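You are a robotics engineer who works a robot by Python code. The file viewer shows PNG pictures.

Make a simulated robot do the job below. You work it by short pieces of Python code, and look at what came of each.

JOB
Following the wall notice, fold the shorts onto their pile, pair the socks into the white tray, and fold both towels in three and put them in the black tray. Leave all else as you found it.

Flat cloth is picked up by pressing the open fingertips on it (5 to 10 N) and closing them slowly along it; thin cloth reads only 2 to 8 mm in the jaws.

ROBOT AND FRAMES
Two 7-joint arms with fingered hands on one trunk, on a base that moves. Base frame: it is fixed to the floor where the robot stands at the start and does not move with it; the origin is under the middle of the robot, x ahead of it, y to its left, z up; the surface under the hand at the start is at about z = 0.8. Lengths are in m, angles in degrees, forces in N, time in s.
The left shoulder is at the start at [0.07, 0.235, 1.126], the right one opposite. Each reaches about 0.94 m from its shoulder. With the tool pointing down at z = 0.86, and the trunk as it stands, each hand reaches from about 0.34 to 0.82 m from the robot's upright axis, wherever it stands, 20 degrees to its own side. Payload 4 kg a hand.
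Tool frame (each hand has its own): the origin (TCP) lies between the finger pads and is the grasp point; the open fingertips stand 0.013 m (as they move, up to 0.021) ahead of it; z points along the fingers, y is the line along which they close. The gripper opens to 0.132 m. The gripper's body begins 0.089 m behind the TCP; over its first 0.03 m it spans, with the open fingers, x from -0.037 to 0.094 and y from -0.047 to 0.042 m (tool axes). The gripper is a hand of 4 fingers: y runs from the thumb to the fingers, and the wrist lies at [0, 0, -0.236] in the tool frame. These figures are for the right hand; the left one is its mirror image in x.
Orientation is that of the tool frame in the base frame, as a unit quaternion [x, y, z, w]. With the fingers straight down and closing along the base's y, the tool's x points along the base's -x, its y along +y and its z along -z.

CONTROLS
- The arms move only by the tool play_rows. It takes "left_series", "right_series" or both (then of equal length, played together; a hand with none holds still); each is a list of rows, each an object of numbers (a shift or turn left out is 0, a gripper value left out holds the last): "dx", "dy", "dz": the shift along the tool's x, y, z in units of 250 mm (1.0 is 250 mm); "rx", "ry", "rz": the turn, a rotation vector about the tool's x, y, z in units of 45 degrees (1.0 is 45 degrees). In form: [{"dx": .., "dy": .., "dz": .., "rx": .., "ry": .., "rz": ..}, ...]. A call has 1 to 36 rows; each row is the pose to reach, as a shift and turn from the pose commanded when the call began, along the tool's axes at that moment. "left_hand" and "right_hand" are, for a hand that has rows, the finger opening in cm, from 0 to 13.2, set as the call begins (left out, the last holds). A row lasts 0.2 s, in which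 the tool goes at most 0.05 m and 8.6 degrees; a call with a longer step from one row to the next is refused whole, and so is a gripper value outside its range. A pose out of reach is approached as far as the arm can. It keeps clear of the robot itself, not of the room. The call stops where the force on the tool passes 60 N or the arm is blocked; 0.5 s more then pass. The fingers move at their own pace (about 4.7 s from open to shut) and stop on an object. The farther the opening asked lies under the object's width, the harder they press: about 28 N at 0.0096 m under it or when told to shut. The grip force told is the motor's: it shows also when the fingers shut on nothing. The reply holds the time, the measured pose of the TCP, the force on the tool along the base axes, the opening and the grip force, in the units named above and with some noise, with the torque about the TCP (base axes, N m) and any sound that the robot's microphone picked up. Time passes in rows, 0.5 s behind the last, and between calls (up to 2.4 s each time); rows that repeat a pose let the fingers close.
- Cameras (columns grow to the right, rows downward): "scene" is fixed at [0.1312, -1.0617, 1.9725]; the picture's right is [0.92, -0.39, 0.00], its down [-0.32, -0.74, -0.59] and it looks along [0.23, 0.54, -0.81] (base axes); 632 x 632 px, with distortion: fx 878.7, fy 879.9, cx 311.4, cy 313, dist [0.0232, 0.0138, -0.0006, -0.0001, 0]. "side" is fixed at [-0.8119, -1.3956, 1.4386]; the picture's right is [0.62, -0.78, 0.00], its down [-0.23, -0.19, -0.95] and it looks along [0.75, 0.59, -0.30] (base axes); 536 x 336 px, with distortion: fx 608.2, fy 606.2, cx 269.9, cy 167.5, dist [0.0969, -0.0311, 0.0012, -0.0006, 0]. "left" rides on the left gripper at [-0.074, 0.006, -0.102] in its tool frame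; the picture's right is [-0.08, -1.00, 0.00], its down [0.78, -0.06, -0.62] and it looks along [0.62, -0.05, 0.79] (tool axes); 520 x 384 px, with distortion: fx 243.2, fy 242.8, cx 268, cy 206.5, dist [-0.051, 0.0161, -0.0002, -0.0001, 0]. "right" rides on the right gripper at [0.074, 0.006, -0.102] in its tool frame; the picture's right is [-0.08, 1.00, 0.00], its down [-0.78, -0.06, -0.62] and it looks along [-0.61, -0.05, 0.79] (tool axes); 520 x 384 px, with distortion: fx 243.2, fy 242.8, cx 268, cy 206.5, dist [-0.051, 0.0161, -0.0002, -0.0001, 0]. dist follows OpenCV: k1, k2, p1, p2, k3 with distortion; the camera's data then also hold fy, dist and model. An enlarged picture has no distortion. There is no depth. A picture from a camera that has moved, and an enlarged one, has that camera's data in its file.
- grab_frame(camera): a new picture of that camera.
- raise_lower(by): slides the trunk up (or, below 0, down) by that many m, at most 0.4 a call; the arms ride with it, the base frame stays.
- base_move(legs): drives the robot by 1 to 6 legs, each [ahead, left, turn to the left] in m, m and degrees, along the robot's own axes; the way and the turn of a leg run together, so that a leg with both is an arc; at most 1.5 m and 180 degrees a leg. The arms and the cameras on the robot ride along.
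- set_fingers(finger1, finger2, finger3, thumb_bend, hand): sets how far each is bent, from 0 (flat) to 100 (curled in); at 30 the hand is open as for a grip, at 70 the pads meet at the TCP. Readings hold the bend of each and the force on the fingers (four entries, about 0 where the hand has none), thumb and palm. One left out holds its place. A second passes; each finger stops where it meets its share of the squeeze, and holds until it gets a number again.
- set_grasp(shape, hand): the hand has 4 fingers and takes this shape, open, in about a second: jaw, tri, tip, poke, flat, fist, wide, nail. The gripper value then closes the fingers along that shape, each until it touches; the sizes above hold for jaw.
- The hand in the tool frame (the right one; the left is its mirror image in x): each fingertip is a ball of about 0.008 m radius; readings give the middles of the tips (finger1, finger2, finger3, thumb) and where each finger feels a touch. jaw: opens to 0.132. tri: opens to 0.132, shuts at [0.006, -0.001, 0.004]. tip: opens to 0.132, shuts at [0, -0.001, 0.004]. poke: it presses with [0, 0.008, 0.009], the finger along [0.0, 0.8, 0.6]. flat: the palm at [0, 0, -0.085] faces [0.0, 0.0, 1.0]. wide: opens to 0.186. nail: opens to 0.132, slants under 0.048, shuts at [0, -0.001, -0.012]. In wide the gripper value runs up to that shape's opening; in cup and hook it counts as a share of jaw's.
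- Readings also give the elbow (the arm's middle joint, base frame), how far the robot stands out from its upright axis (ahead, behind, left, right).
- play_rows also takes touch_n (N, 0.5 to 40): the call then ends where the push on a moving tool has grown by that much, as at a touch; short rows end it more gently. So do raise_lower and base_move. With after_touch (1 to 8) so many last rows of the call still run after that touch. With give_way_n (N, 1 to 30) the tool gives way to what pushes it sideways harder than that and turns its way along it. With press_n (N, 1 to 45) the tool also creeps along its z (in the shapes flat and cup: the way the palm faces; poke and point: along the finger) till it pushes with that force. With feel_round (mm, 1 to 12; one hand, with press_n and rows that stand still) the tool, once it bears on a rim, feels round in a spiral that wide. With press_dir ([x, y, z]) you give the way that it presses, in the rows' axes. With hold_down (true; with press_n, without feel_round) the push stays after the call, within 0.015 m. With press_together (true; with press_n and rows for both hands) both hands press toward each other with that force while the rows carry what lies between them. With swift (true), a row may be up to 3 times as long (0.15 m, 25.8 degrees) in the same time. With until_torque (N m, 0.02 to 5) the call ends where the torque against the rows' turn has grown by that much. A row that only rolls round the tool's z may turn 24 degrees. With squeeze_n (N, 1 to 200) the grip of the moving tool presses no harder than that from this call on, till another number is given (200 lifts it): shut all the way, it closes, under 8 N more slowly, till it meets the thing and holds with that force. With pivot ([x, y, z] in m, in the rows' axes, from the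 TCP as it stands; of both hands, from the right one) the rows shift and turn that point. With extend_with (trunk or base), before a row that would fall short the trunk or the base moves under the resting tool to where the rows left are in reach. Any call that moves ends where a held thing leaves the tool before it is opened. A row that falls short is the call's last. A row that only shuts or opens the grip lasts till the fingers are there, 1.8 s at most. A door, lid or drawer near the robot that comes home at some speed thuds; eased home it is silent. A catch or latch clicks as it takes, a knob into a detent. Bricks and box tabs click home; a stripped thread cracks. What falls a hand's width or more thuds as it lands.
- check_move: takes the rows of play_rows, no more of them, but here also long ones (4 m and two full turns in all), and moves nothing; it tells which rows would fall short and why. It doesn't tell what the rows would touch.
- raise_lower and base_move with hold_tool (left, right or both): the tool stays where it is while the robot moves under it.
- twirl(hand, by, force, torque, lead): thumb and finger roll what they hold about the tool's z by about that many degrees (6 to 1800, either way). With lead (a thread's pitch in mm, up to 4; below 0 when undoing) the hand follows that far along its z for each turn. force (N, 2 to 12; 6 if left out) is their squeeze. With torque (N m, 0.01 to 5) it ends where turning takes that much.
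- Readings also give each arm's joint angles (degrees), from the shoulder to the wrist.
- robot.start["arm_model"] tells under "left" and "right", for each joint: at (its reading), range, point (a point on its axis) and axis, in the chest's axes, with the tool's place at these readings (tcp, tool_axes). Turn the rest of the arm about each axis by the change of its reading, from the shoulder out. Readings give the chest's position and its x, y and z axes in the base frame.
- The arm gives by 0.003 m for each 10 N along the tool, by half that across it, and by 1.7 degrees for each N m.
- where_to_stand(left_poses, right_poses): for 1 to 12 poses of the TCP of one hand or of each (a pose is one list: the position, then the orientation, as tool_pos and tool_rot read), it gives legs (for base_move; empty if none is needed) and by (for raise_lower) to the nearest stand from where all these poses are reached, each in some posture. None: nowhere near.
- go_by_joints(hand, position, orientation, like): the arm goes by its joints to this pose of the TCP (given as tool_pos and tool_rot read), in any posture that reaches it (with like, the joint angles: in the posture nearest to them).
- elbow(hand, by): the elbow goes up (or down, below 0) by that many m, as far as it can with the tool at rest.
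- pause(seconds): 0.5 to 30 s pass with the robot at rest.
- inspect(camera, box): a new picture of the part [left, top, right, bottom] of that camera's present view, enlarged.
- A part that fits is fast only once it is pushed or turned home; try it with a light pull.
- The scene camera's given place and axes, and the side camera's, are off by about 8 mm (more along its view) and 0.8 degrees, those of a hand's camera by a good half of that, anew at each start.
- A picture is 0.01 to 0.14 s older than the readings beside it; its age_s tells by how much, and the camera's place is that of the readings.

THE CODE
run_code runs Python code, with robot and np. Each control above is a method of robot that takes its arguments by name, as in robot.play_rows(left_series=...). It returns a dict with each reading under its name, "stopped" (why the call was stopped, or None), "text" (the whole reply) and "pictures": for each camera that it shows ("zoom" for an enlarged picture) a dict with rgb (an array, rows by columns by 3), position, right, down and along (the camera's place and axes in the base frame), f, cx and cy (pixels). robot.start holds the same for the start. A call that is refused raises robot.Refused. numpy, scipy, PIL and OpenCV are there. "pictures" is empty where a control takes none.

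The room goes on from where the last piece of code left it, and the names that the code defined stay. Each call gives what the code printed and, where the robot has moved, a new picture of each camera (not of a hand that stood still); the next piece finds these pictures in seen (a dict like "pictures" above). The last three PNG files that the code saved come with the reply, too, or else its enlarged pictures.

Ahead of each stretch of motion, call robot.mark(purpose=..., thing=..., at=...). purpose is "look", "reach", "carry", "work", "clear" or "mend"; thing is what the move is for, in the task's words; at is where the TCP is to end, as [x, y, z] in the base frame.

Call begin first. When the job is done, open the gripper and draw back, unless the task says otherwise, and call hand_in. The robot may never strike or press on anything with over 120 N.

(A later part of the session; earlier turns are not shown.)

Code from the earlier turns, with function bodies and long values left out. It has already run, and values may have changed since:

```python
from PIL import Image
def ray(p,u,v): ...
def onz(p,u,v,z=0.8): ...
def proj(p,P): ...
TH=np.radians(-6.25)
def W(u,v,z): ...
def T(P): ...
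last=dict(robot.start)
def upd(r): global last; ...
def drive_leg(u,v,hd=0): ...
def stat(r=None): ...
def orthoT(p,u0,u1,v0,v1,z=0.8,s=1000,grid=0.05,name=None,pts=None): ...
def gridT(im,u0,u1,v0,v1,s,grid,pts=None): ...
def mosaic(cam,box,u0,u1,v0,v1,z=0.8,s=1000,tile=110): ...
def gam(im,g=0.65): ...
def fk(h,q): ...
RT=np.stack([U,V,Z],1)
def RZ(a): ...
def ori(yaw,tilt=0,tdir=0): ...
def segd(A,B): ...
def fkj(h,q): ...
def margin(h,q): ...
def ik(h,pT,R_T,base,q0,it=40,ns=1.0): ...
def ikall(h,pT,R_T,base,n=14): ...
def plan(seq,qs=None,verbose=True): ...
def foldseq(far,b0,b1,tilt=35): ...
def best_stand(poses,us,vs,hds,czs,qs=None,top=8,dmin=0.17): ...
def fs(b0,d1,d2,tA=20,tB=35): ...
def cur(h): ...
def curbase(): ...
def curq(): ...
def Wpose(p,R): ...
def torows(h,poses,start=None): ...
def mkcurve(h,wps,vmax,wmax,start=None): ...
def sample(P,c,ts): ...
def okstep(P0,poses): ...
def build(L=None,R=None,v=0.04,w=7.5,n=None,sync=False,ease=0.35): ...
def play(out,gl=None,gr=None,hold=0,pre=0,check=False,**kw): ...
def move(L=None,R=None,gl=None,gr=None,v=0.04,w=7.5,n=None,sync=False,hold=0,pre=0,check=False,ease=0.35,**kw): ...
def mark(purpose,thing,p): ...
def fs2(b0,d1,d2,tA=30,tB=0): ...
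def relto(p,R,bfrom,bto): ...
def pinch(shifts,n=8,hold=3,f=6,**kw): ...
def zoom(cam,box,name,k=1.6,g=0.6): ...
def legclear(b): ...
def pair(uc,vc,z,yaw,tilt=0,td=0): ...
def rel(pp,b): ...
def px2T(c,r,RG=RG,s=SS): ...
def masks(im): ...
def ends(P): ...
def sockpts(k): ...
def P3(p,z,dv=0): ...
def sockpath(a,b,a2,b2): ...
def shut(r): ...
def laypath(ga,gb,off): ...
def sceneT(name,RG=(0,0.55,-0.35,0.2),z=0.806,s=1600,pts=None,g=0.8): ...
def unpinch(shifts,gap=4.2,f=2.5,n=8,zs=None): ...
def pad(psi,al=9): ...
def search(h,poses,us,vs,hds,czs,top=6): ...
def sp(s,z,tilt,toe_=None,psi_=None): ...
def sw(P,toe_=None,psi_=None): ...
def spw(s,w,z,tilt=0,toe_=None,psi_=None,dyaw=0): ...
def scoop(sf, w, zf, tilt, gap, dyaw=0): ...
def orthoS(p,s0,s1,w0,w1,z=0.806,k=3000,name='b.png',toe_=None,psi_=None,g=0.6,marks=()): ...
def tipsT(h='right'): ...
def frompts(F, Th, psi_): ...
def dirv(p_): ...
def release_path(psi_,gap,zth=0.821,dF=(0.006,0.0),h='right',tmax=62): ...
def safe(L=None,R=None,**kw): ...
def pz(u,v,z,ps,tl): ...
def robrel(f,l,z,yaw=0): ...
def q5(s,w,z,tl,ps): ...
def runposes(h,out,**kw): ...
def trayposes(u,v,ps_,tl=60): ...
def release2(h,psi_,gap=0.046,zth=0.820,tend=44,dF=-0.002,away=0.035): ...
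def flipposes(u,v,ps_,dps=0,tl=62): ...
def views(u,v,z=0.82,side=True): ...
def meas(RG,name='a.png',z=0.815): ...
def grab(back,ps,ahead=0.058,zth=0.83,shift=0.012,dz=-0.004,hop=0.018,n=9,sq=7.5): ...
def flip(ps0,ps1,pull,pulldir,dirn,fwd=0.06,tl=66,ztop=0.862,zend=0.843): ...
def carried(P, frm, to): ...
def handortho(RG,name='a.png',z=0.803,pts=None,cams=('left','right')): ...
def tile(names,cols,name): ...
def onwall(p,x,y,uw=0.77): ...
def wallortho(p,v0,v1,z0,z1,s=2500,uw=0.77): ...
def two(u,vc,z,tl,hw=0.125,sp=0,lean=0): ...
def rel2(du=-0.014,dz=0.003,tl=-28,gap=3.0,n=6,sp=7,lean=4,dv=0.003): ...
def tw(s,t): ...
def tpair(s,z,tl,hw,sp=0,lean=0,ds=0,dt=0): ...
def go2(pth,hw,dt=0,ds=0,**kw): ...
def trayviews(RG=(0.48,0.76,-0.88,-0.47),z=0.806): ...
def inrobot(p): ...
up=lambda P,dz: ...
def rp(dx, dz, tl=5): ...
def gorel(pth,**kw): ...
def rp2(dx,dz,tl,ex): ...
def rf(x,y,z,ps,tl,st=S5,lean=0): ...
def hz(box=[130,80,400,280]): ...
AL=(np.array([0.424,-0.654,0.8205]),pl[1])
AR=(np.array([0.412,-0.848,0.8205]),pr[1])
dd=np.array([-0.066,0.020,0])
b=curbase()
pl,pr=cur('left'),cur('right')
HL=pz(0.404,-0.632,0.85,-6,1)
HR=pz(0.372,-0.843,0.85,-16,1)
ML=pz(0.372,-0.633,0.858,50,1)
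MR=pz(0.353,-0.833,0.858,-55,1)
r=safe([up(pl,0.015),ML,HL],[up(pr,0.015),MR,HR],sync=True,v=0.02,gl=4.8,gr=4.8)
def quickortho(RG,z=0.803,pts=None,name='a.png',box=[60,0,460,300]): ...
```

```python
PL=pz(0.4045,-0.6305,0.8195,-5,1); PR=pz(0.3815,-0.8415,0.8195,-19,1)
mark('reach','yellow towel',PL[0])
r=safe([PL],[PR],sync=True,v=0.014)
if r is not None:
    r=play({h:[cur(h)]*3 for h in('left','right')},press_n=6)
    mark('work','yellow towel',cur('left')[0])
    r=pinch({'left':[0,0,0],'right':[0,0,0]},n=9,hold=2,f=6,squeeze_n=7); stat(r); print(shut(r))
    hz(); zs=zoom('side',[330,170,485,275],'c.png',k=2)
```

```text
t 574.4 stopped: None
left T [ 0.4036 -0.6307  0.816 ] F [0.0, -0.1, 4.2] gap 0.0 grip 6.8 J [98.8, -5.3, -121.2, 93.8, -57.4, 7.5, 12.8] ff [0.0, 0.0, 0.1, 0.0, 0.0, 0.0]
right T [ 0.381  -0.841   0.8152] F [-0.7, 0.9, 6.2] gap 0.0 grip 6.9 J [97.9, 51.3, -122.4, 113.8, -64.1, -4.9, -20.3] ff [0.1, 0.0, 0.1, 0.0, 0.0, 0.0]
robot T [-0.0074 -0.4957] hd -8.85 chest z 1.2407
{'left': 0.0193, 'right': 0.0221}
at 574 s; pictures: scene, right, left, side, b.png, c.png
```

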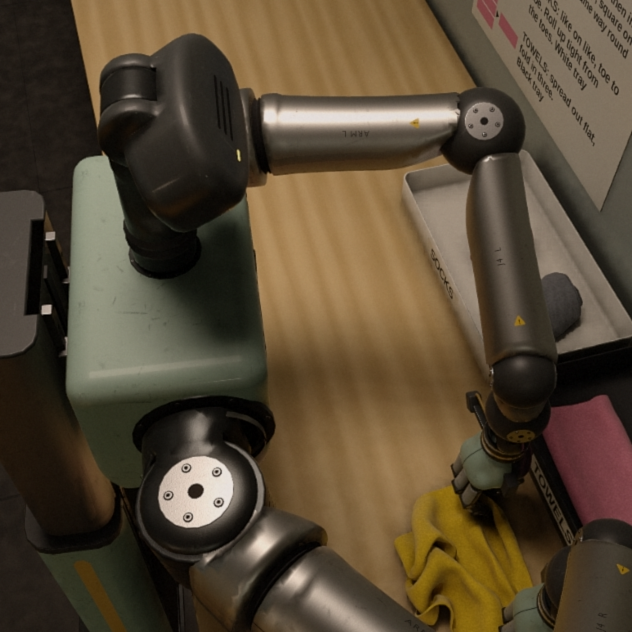

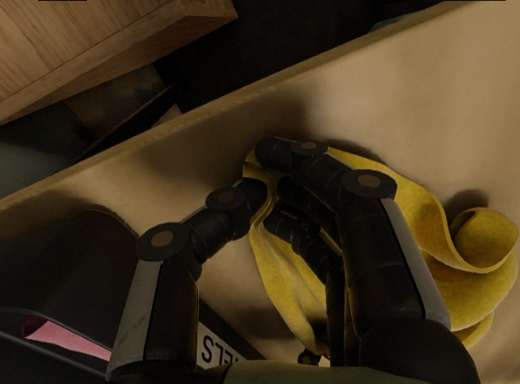

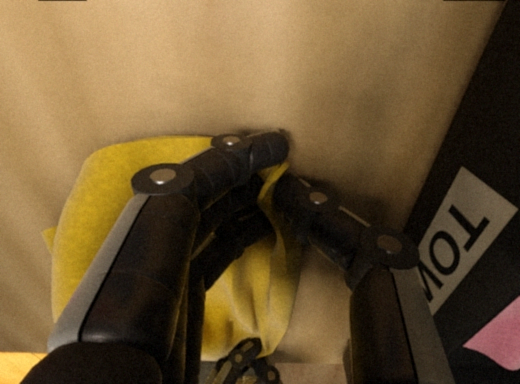

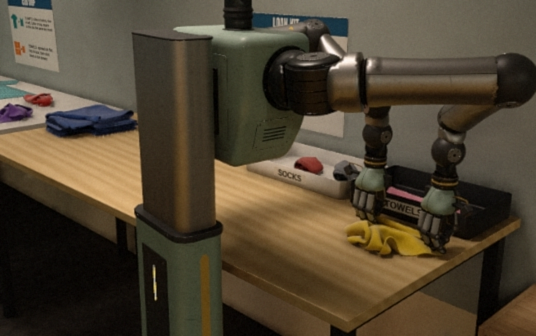

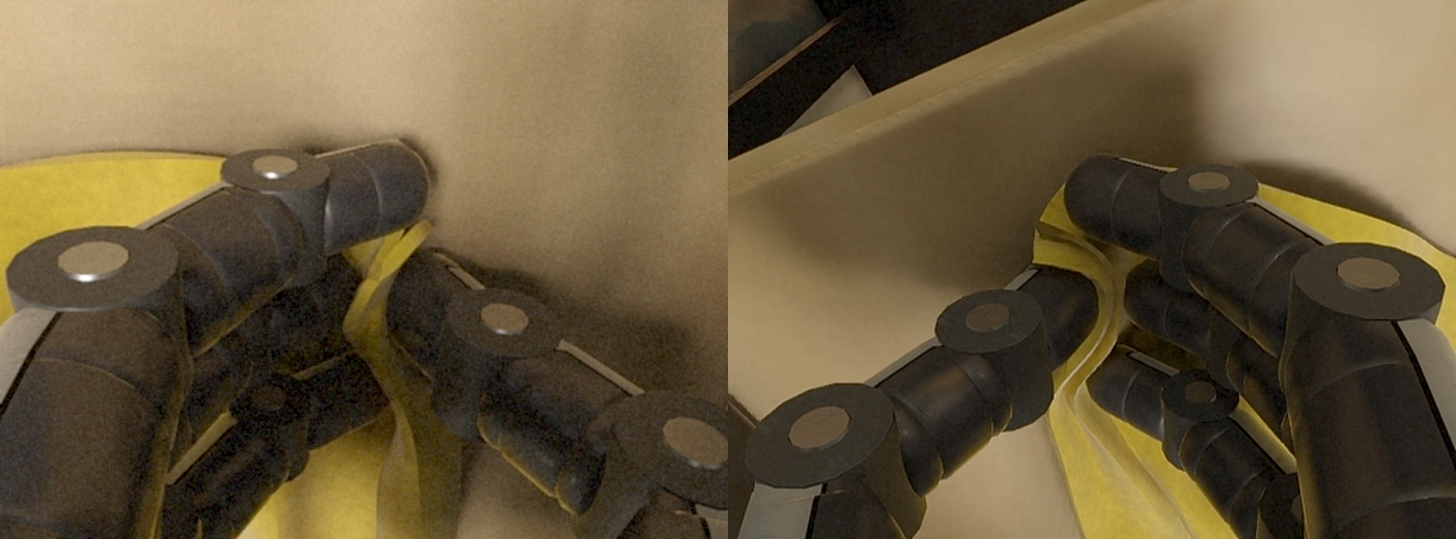

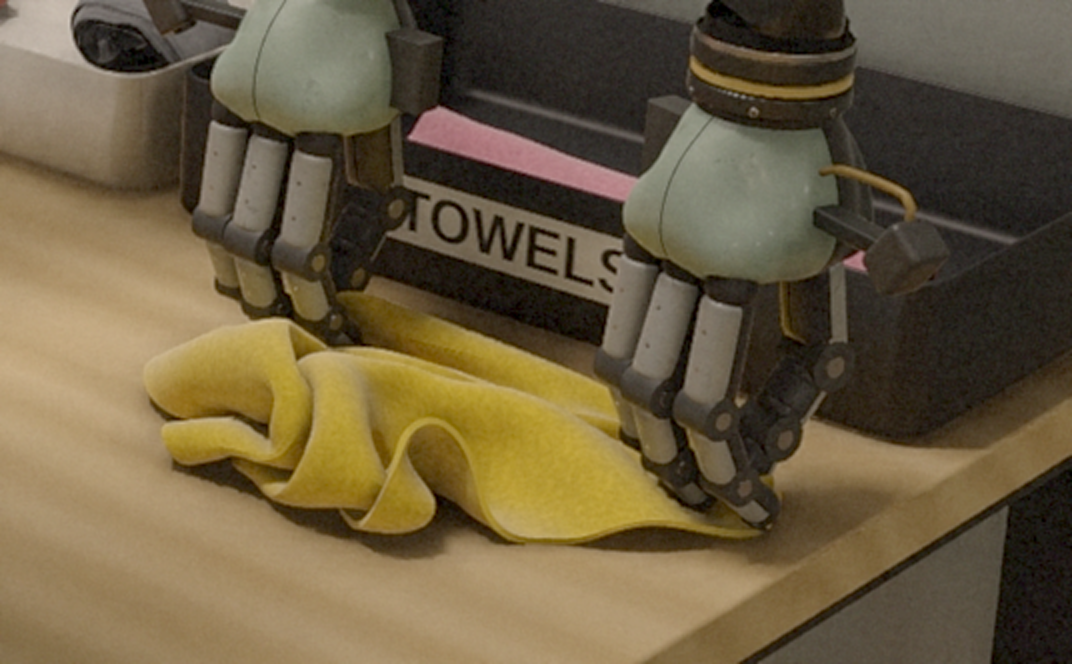

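```python
x,y,h=last['robot x, y, heading']; b0=tuple(T([x,y,0])[:2])+(h-np.degrees(TH),)
def pair(st,x,yc,z,tl,hw,sp=0,lean=0):
    L_,R_=two(0,0,z,tl,0,sp,lean); Rz=RZ(st[2]); o=np.array(st[:2])+x*dirv(st[2])[:2]; n=dirv(st[2]+90)[:2]
    return (np.r_[o+(yc+hw)*n,z],Rz@L_[1]),(np.r_[o+(yc-hw)*n,z],Rz@R_[1])
seq=[pair(b0,0.425,-0.168,0.87,0,0.107),pair(b0,0.405,-0.13,0.98,-2,0.108),pair(b0,0.385,-0.06,1.09,-3,0.109),pair(b0,0.375,-0.015,1.14,-3,0.110)]
S5=(-0.28,-0.453,-8.85)
plan([(b0+(1.24,),)+x for x in seq]+[(S5+(1.24,),)+pair(S5,*a,0.110) for a in[(0.36,-0.015,1.10,0),(0.45,-0.015,1.01,0),(0.65,-0.015,0.825,2)]],qs=curq())
mark('carry','yellow towel',seq[-1][0][0])
r=safe([x[0] for x in seq],[x[1] for x in seq],sync=True,v=0.032)
if r is not None:
    stat(r); print(shut(r))
    zs=zoom('side',[270,70,480,270],'c.png',k=1.8)
```

```text
(np.float64(-0.007373151105861622), np.float64(-0.4957492578338067), np.float64(-8.85), 1.24)  l m=20 q=[105, -3, -117, 99, -60, 11, 11] el=[0.42, -0.37, 1.32] r m=16 q=[107, 54, -124, 121, -68, -1, -26] el=[0.2, -1.03, 1.29] d=0.21
(np.float64(-0.007373151105861622), np.float64(-0.4957492578338067), np.float64(-8.85), 1.24)  l m=26 q=[122, 5, -114, 114, -58, 19, 19] el=[0.39, -0.32, 1.42] r m=11 q=[128, 50, -126, 133, -70, 12, -12] el=[0.19, -1.01, 1.38] d=0.22
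(np.float64(-0.007373151105861622), np.float64(-0.4957492578338067), np.float64(-8.85), 1.24)  l m=19 q=[139, 19, -112, 125, -60, 33, 17] el=[0.33, -0.22, 1.49] r m=10 q=[144, 39, -119, 134, -67, 31, 2] el=[0.17, -0.96, 1.46] d=0.22
(np.float64(-0.007373151105861622), np.float64(-0.4957492578338067), np.float64(-8.85), 1.24)  l m=16 q=[147, 27, -112, 128, -64, 40, 11] el=[0.3, -0.17, 1.5] r m=14 q=[148, 33, -114, 130, -66, 40, 7] el=[0.17, -0.92, 1.5] d=0.22
(-0.28, -0.453, -8.85, 1.24)  l m=13 q=[142, 27, -112, 131, -61, 37, 14] el=[0.05, -0.13, 1.49] r m=10 q=[143, 33, -114, 134, -64, 37, 10] el=[-0.09, -0.89, 1.48] d=0.22
(-0.28, -0.453, -8.85, 1.24)  l m=24 q=[128, 22, -122, 117, -60, 24, 2] el=[0.11, -0.17, 1.43] r m=22 q=[128, 27, -123, 119, -62, 23, -2] el=[-0.01, -0.87, 1.43] d=0.22
(-0.28, -0.453, -8.85, 1.24)  l m=20 q=[92, 1, -127, 48, -63, 27, -38] el=[0.16, -0.3, 1.24] r m=20 q=[93, 6, -127, 52, -63, 26, -39] el=[0.09, -0.76, 1.24] d=0.18
t 577.3 stopped: None
left T [ 0.3775 -0.4562  1.138 ] F [-0.6, -3.2, -0.2] gap 0.0 grip 7.0 J [142.3, 30.2, -105.8, 128.4, -70.1, 39.0, 9.6] ff [0.0, 0.0, 0.0, 0.0, 0.0, 0.0]
right T [ 0.3432 -0.674   1.1381] F [0.8, 3.2, 0.5] gap 0.0 grip 6.9 J [144.7, 32.5, -108.6, 129.9, -69.8, 39.3, 7.0] ff [0.1, 0.0, 0.0, 0.0, 0.0, 0.0]
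robot T [-0.0074 -0.4957] hd -8.85 chest z 1.2395
{'left': 0.0193, 'right': 0.021}
at 578 s; pictures: scene, right, left, side, c.png
```

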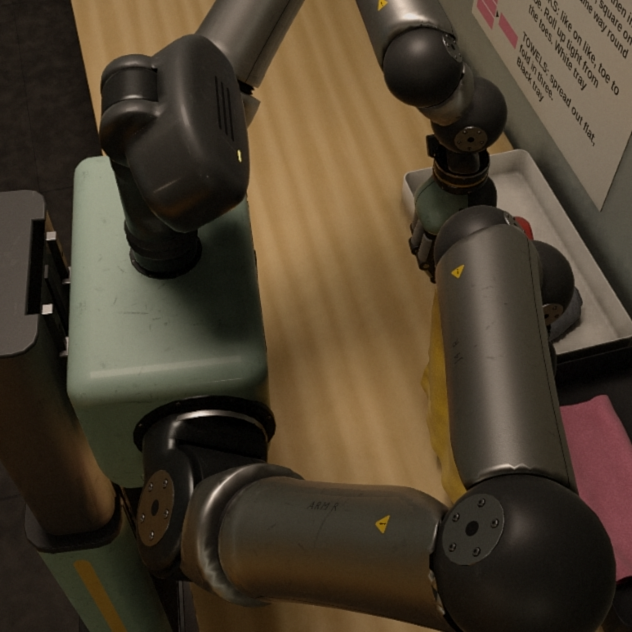

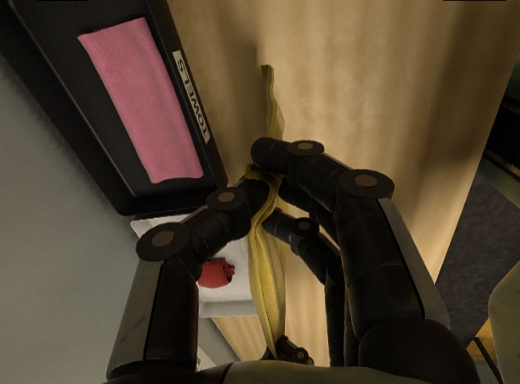

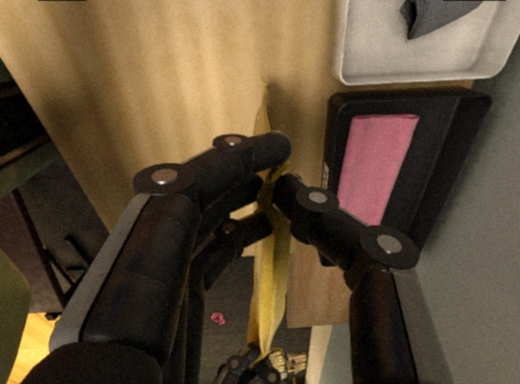

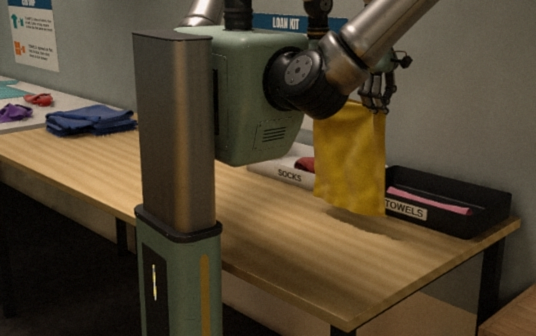

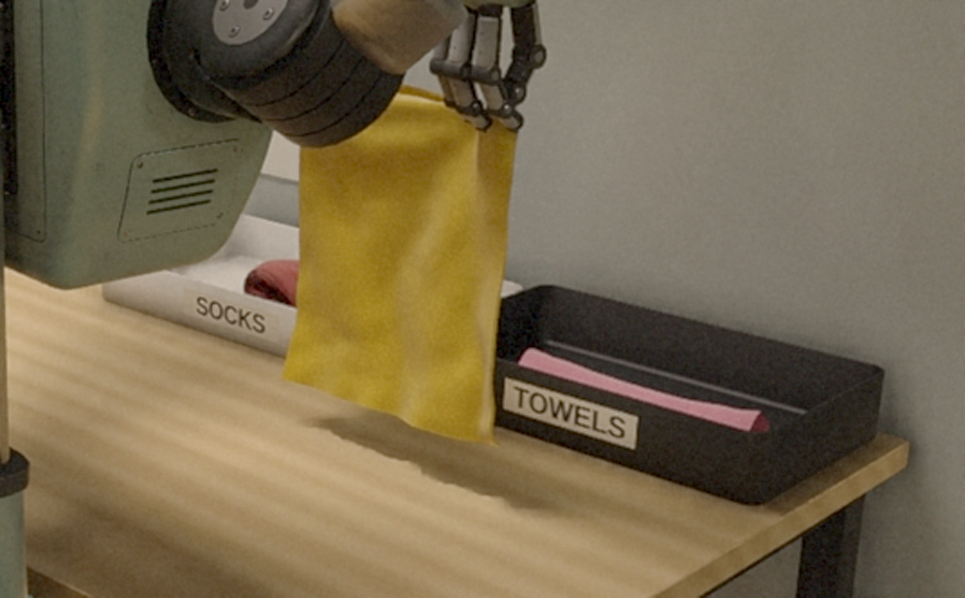

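```python
k=1/1.8
def onplane(p,px,py,P0,n):
    o,rr=ray(p,px,py); o=T(o); rr=RT.T@rr; return o+rr*((P0-o)@n)/(rr@n)
P0=(cur('left')[0]+cur('right')[0])/2; n=dirv(b0[2])
for nm,px in dict(BL=(282,378),BR=(493,444),TR=(517,130),TL=(299,147)).items(): print(nm,np.round(onplane(zs,px[0]*k,px[1]*k,P0-0.02*n,n),3))
print('tip proj',proj(zs,[W(*cur('right')[0])])*1.8)
mark('carry','yellow towel',pair(S5,0.375,-0.015,1.14,-3,0.110)[0][0])
r=upd(robot.base_move(legs=[drive_leg(*S5)])); stat(r); print(shut(r))
zs=zoom('side',[170,70,420,290],'c.png',k=1.8)
```

```text
BL [ 0.363 -0.42   0.835]
BR [ 0.32  -0.693  0.857]
TR [ 0.319 -0.7    1.128]
TL [ 0.36  -0.437  1.066]
tip proj [[507.94818199 109.02334884]]
t 580.4 stopped: None
left T [ 0.1031 -0.4135  1.1379] F [-0.5, -3.0, -0.3] gap 0.0 grip 6.5 J [142.3, 30.1, -105.8, 128.4, -70.1, 39.1, 9.5] ff [0.0, 0.0, 0.0, 0.1, 0.0, 0.0]
right T [ 0.069  -0.6307  1.138 ] F [0.8, 2.8, 0.3] gap 0.0 grip 7.2 J [144.6, 32.5, -108.6, 129.9, -69.7, 39.3, 7.0] ff [0.0, 0.0, 0.0, 0.0, 0.1, 0.1]
robot T [-0.2906 -0.4509] hd -9.35 chest z 1.2393
{'left': 0.0193, 'right': 0.021}
at 581 s; pictures: scene, right, left, side, c.png
```

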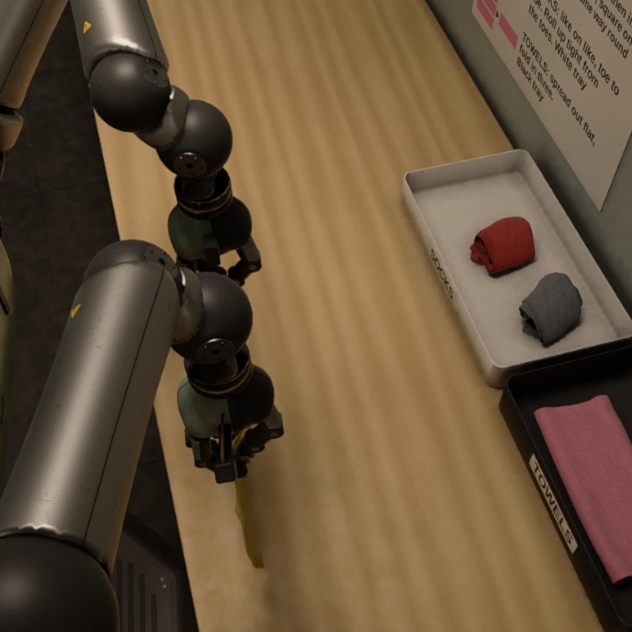

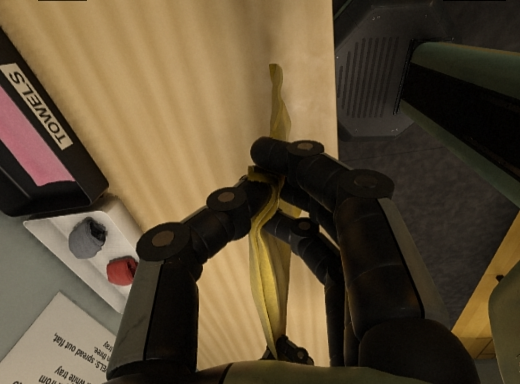

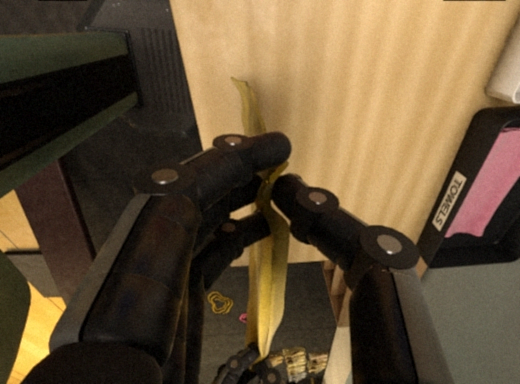

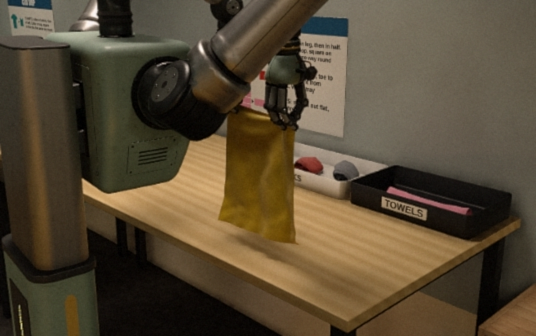

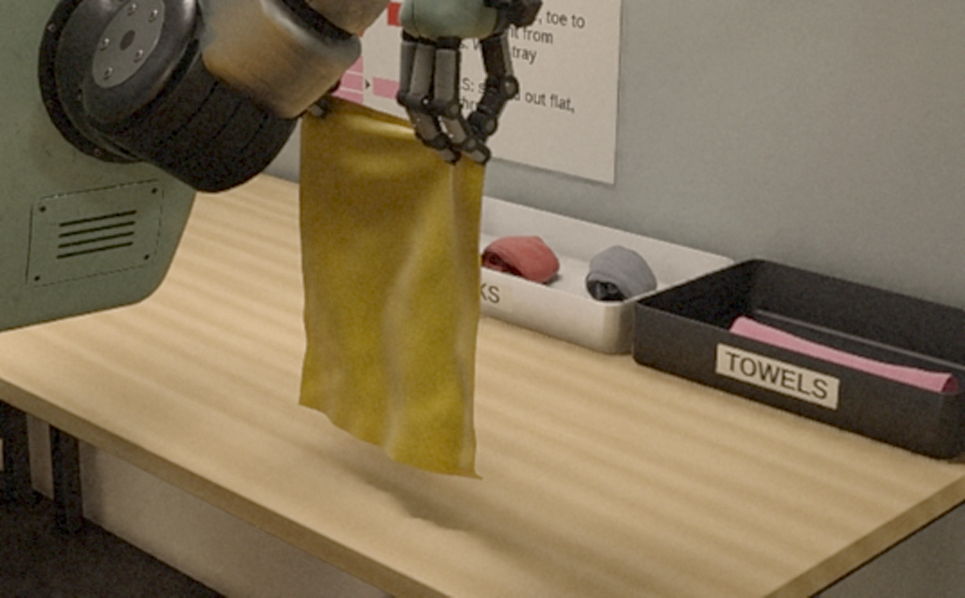

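```python
x,y,h=last['robot x, y, heading']; b5=tuple(T([x,y,0])[:2])+(h-np.degrees(TH),)
pth=[(0.368,1.118,-3),(0.371,1.094,-2),(0.404,1.060,0),(0.483,0.982,1),(0.582,0.886,2),(0.634,0.838,3),(0.649,0.826,3)]
seq=[pair(b5,x_,-0.015,z_,t_,0.1075) for x_,z_,t_ in pth]
mark('work','yellow towel',seq[-1][0][0])
r=safe([x[0] for x in seq],[x[1] for x in seq],sync=True,v=0.028)
if r is not None:
    stat(r); print(shut(r))
    zs=zoom('side',[190,150,400,300],'c.png',k=1.8)
    quickortho((0.0,0.48,-0.76,-0.32),box=[0,0,520,384])
```

```text
t 585.6 stopped: None
left T [ 0.366  -0.4659  0.8262] F [0.2, -0.1, -0.1] gap 0.0 grip 7.0 J [93.5, 2.4, -125.7, 52.1, -64.3, 25.8, -36.7] ff [0.0, 0.0, 0.1, 0.0, 0.1, 0.0]
right T [ 0.33   -0.6788  0.8255] F [0.2, 0.2, 0.8] gap 0.0 grip 7.1 J [95.3, 7.1, -128.1, 57.1, -61.7, 26.2, -35.8] ff [0.0, 0.0, 0.0, 0.0, 0.0, 0.1]
robot T [-0.2905 -0.451 ] hd -9.35 chest z 1.2392
{'left': 0.0193, 'right': 0.0213}
at 586 s; pictures: scene, right, left, side, c.png, a.png
```

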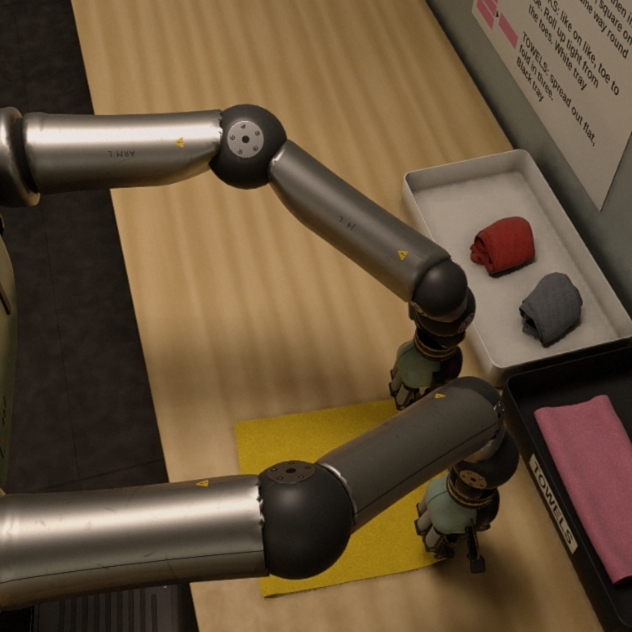

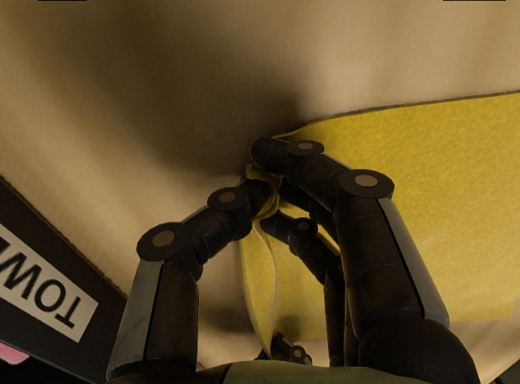

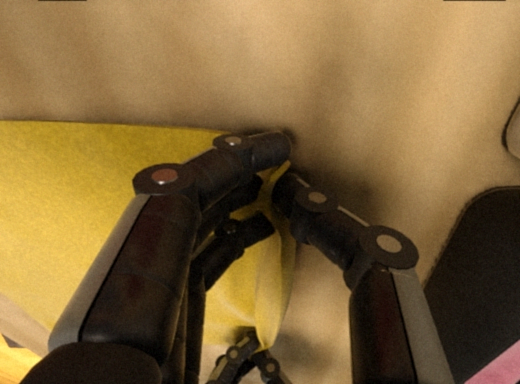

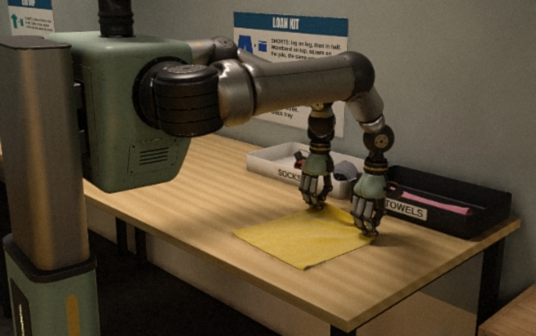

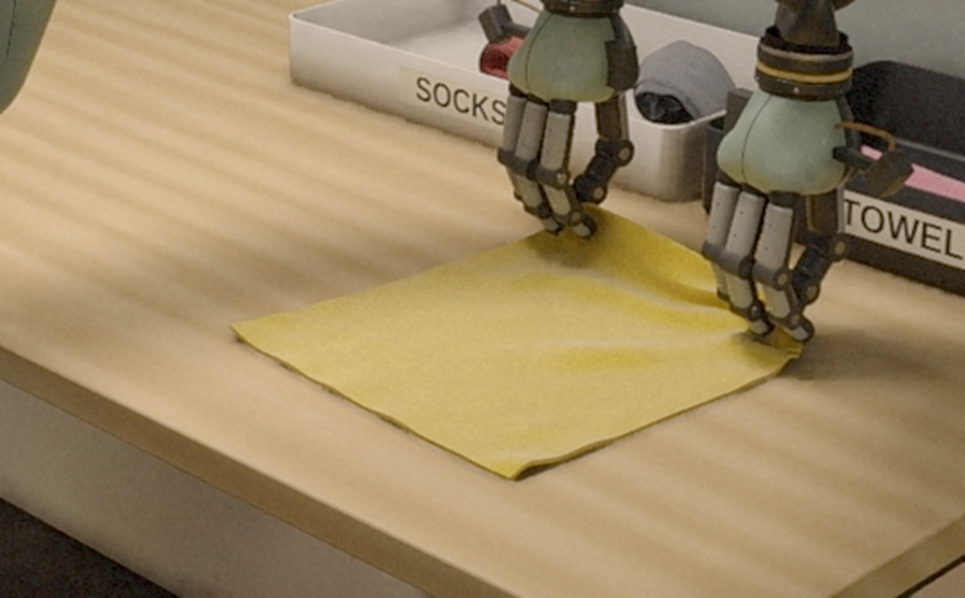

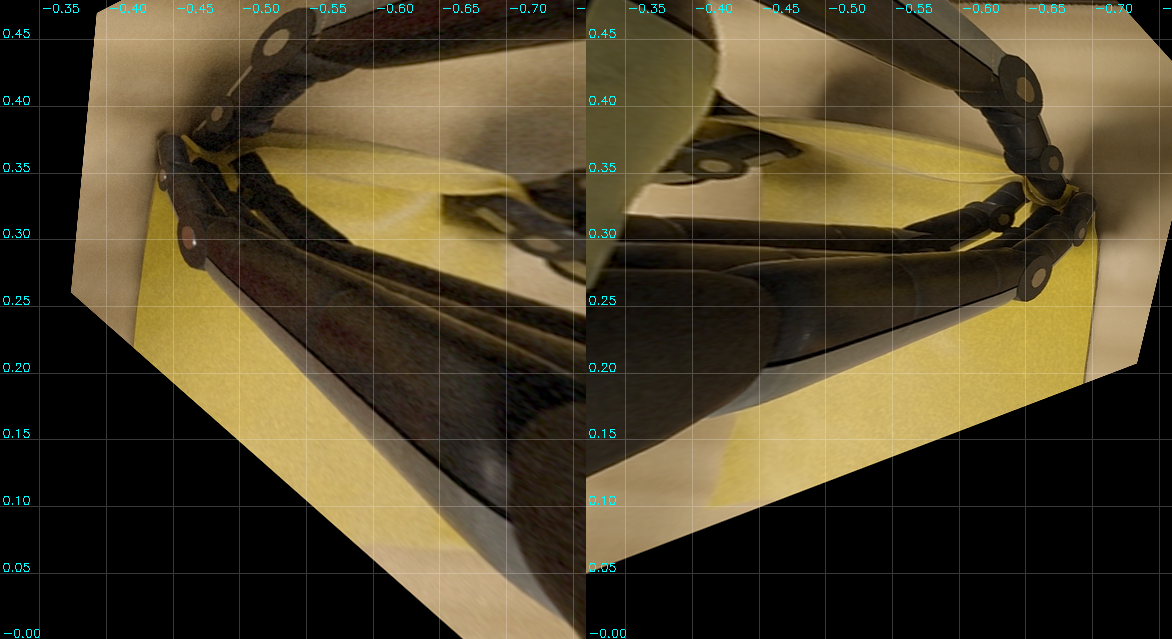

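```python
seq=[pair(b5,x_,-0.015,z_,t_,0.109) for x_,z_,t_ in [(0.657,0.827,3),(0.666,0.831,2),(0.668,0.848,1)]]
mark('clear','yellow towel',seq[-1][0][0])
r=safe([x[0] for x in seq],[x[1] for x in seq],sync=True,n=9,gl=4.6,gr=4.6); stat(r)
zs=zoom('side',[215,185,395,285],'c.png',k=2)
quickortho((0.0,0.48,-0.76,-0.32),box=[0,0,520,384])
zc=zoom('scene',[210,370,490,620],'b.png',k=1.5,g=0.7)
```

```text
t 587.9 stopped: None
left T [ 0.3836 -0.4669  0.8476] F [0.3, 0.0, 0.2] gap 0.0452 grip 0.2 J [95.3, 1.5, -126.2, 49.4, -65.1, 27.7, -38.1] ff [0.0, 0.0, 0.0, 0.1, 0.0, 0.0]
right T [ 0.3495 -0.6817  0.8474] F [0.2, 0.0, 0.4] gap 0.0452 grip 0.1 J [96.2, 6.9, -125.7, 54.3, -64.1, 25.4, -38.5] ff [0.1, 0.0, 0.1, 0.1, 0.0, 0.1]
robot T [-0.2905 -0.451 ] hd -9.35 chest z 1.2373
at 588 s; pictures: scene, right, left, side, c.png, a.png, b.png
```

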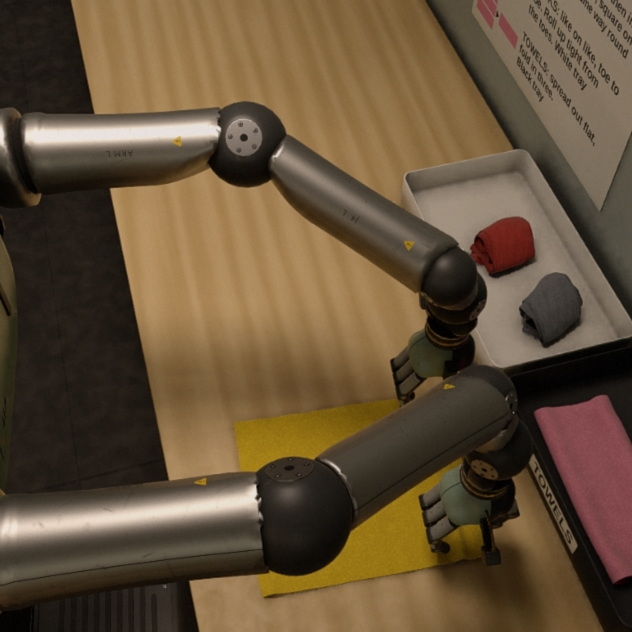

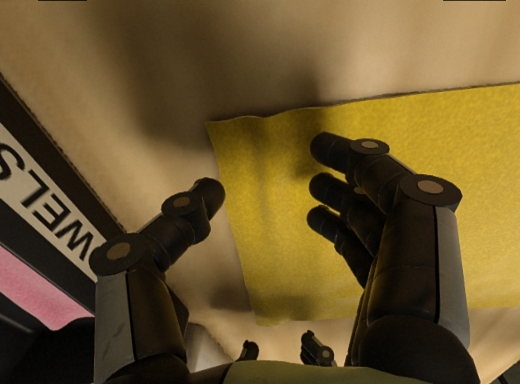

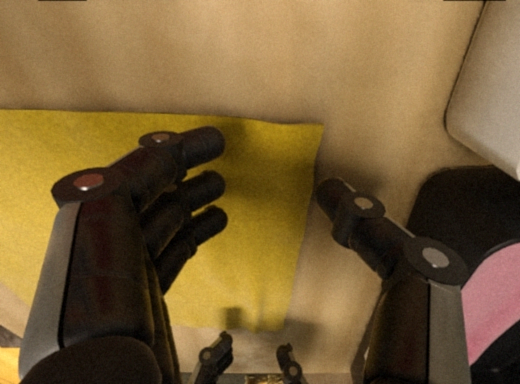

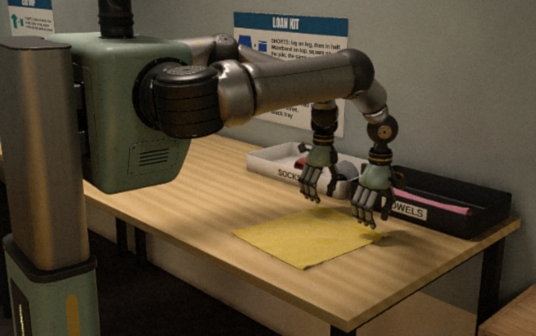

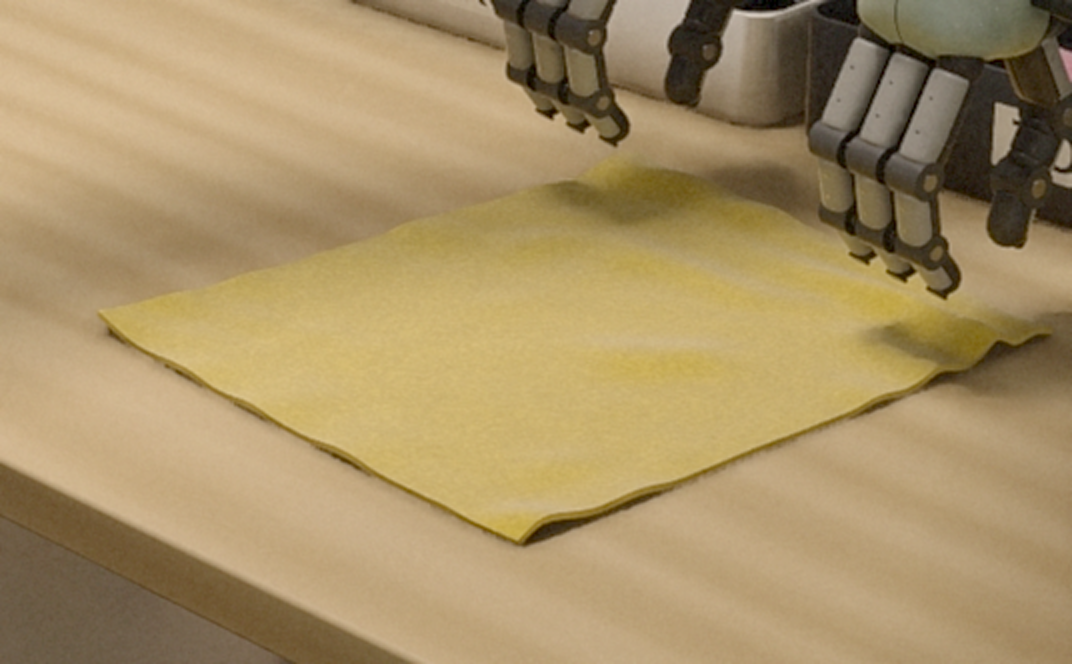

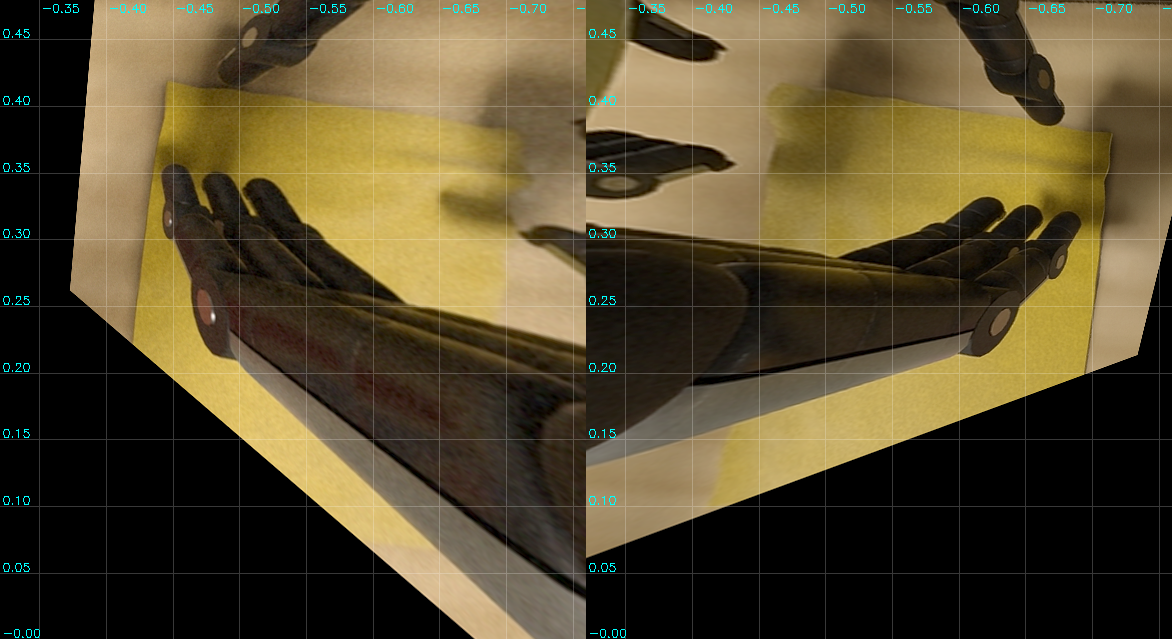

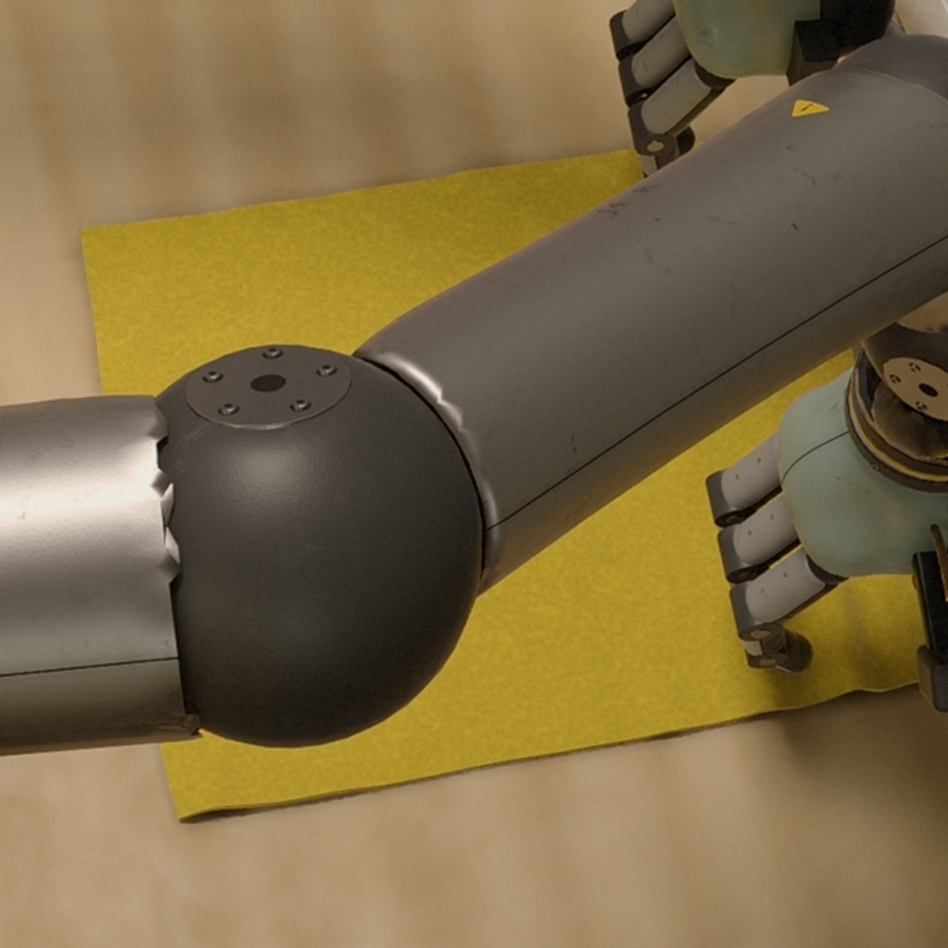

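```python
NL0=T(onz(zc,81/1.5,229/1.5,0.806)); NR0=T(onz(zc,180/1.5,820/1.5,0.803)); print('scene near corners',np.round(NL0,4),np.round(NR0,4))
FL=np.array([0.418,-0.446]); FR=np.array([0.380,-0.714]); a_=np.degrees(np.arctan2(*(FL-FR)[::-1]))-90; print(a_)
TW=dict(o=(FL+FR)/2-0.322*dirv(a_)[:2],a=a_); print(TW, tw(0,0.135),tw(0,-0.135))
P=tpair(0.2985,0.8195,1,0.111)
plan([(curbase(),)+P],qs=curq())
mark('reach','yellow towel',P[0][0])
r=safe([P[0]],[P[1]],sync=True,v=0.014)
if r is not None:
    r=play({h:[cur(h)]*3 for h in('left','right')},press_n=6)
    mark('work','yellow towel',cur('left')[0])
    r=pinch({'left':[0,0,0],'right':[0,0,0]},n=9,hold=2,f=6,squeeze_n=7); stat(r); print(shut(r))
    hz(); zs=zoom('side',[215,185,395,285],'c.png',k=2); zc=zoom('scene',[210,370,490,620],'a.png',k=1.5,g=0.7)
```

```text
scene near corners [ 0.0959 -0.4134  0.806 ] [ 0.0705 -0.6795  0.803 ]
-8.070232177918072
{'o': array([ 0.08018885, -0.53479543]), 'a': np.float64(-8.070232177918072)} [ 0.09914108 -0.40113238] [ 0.06123663 -0.66845849]
(np.float64(-0.2813763067211995), np.float64(-0.4537293731024447), np.float64(-9.35), np.float64(1.2373))  l m=19 q=[90, -2, -127, 41, -65, 28, -41] el=[0.16, -0.32, 1.22] r m=20 q=[90, 2, -127, 42, -64, 28, -46] el=[0.09, -0.74, 1.22] d=0.17
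t 595.8 stopped: None
left T [ 0.3912 -0.4669  0.8127] F [-0.4, -0.9, 6.2] gap 0.0 grip 7.3 J [90.7, -0.8, -128.3, 43.0, -62.2, 28.1, -38.7] ff [0.0, 0.0, 0.0, 0.1, 0.0, 0.0]
right T [ 0.3588 -0.6863  0.8162] F [0.0, 0.8, 5.7] gap 0.0 grip 7.1 J [91.9, 2.8, -129.4, 45.1, -62.0, 28.6, -42.5] ff [0.1, 0.0, 0.0, 0.0, 0.1, 0.0]
robot T [-0.2905 -0.451 ] hd -9.35 chest z 1.2375
{'left': 0.021, 'right': 0.0217}
at 596 s; pictures: scene, right, left, side, b.png, c.png, a.png
```

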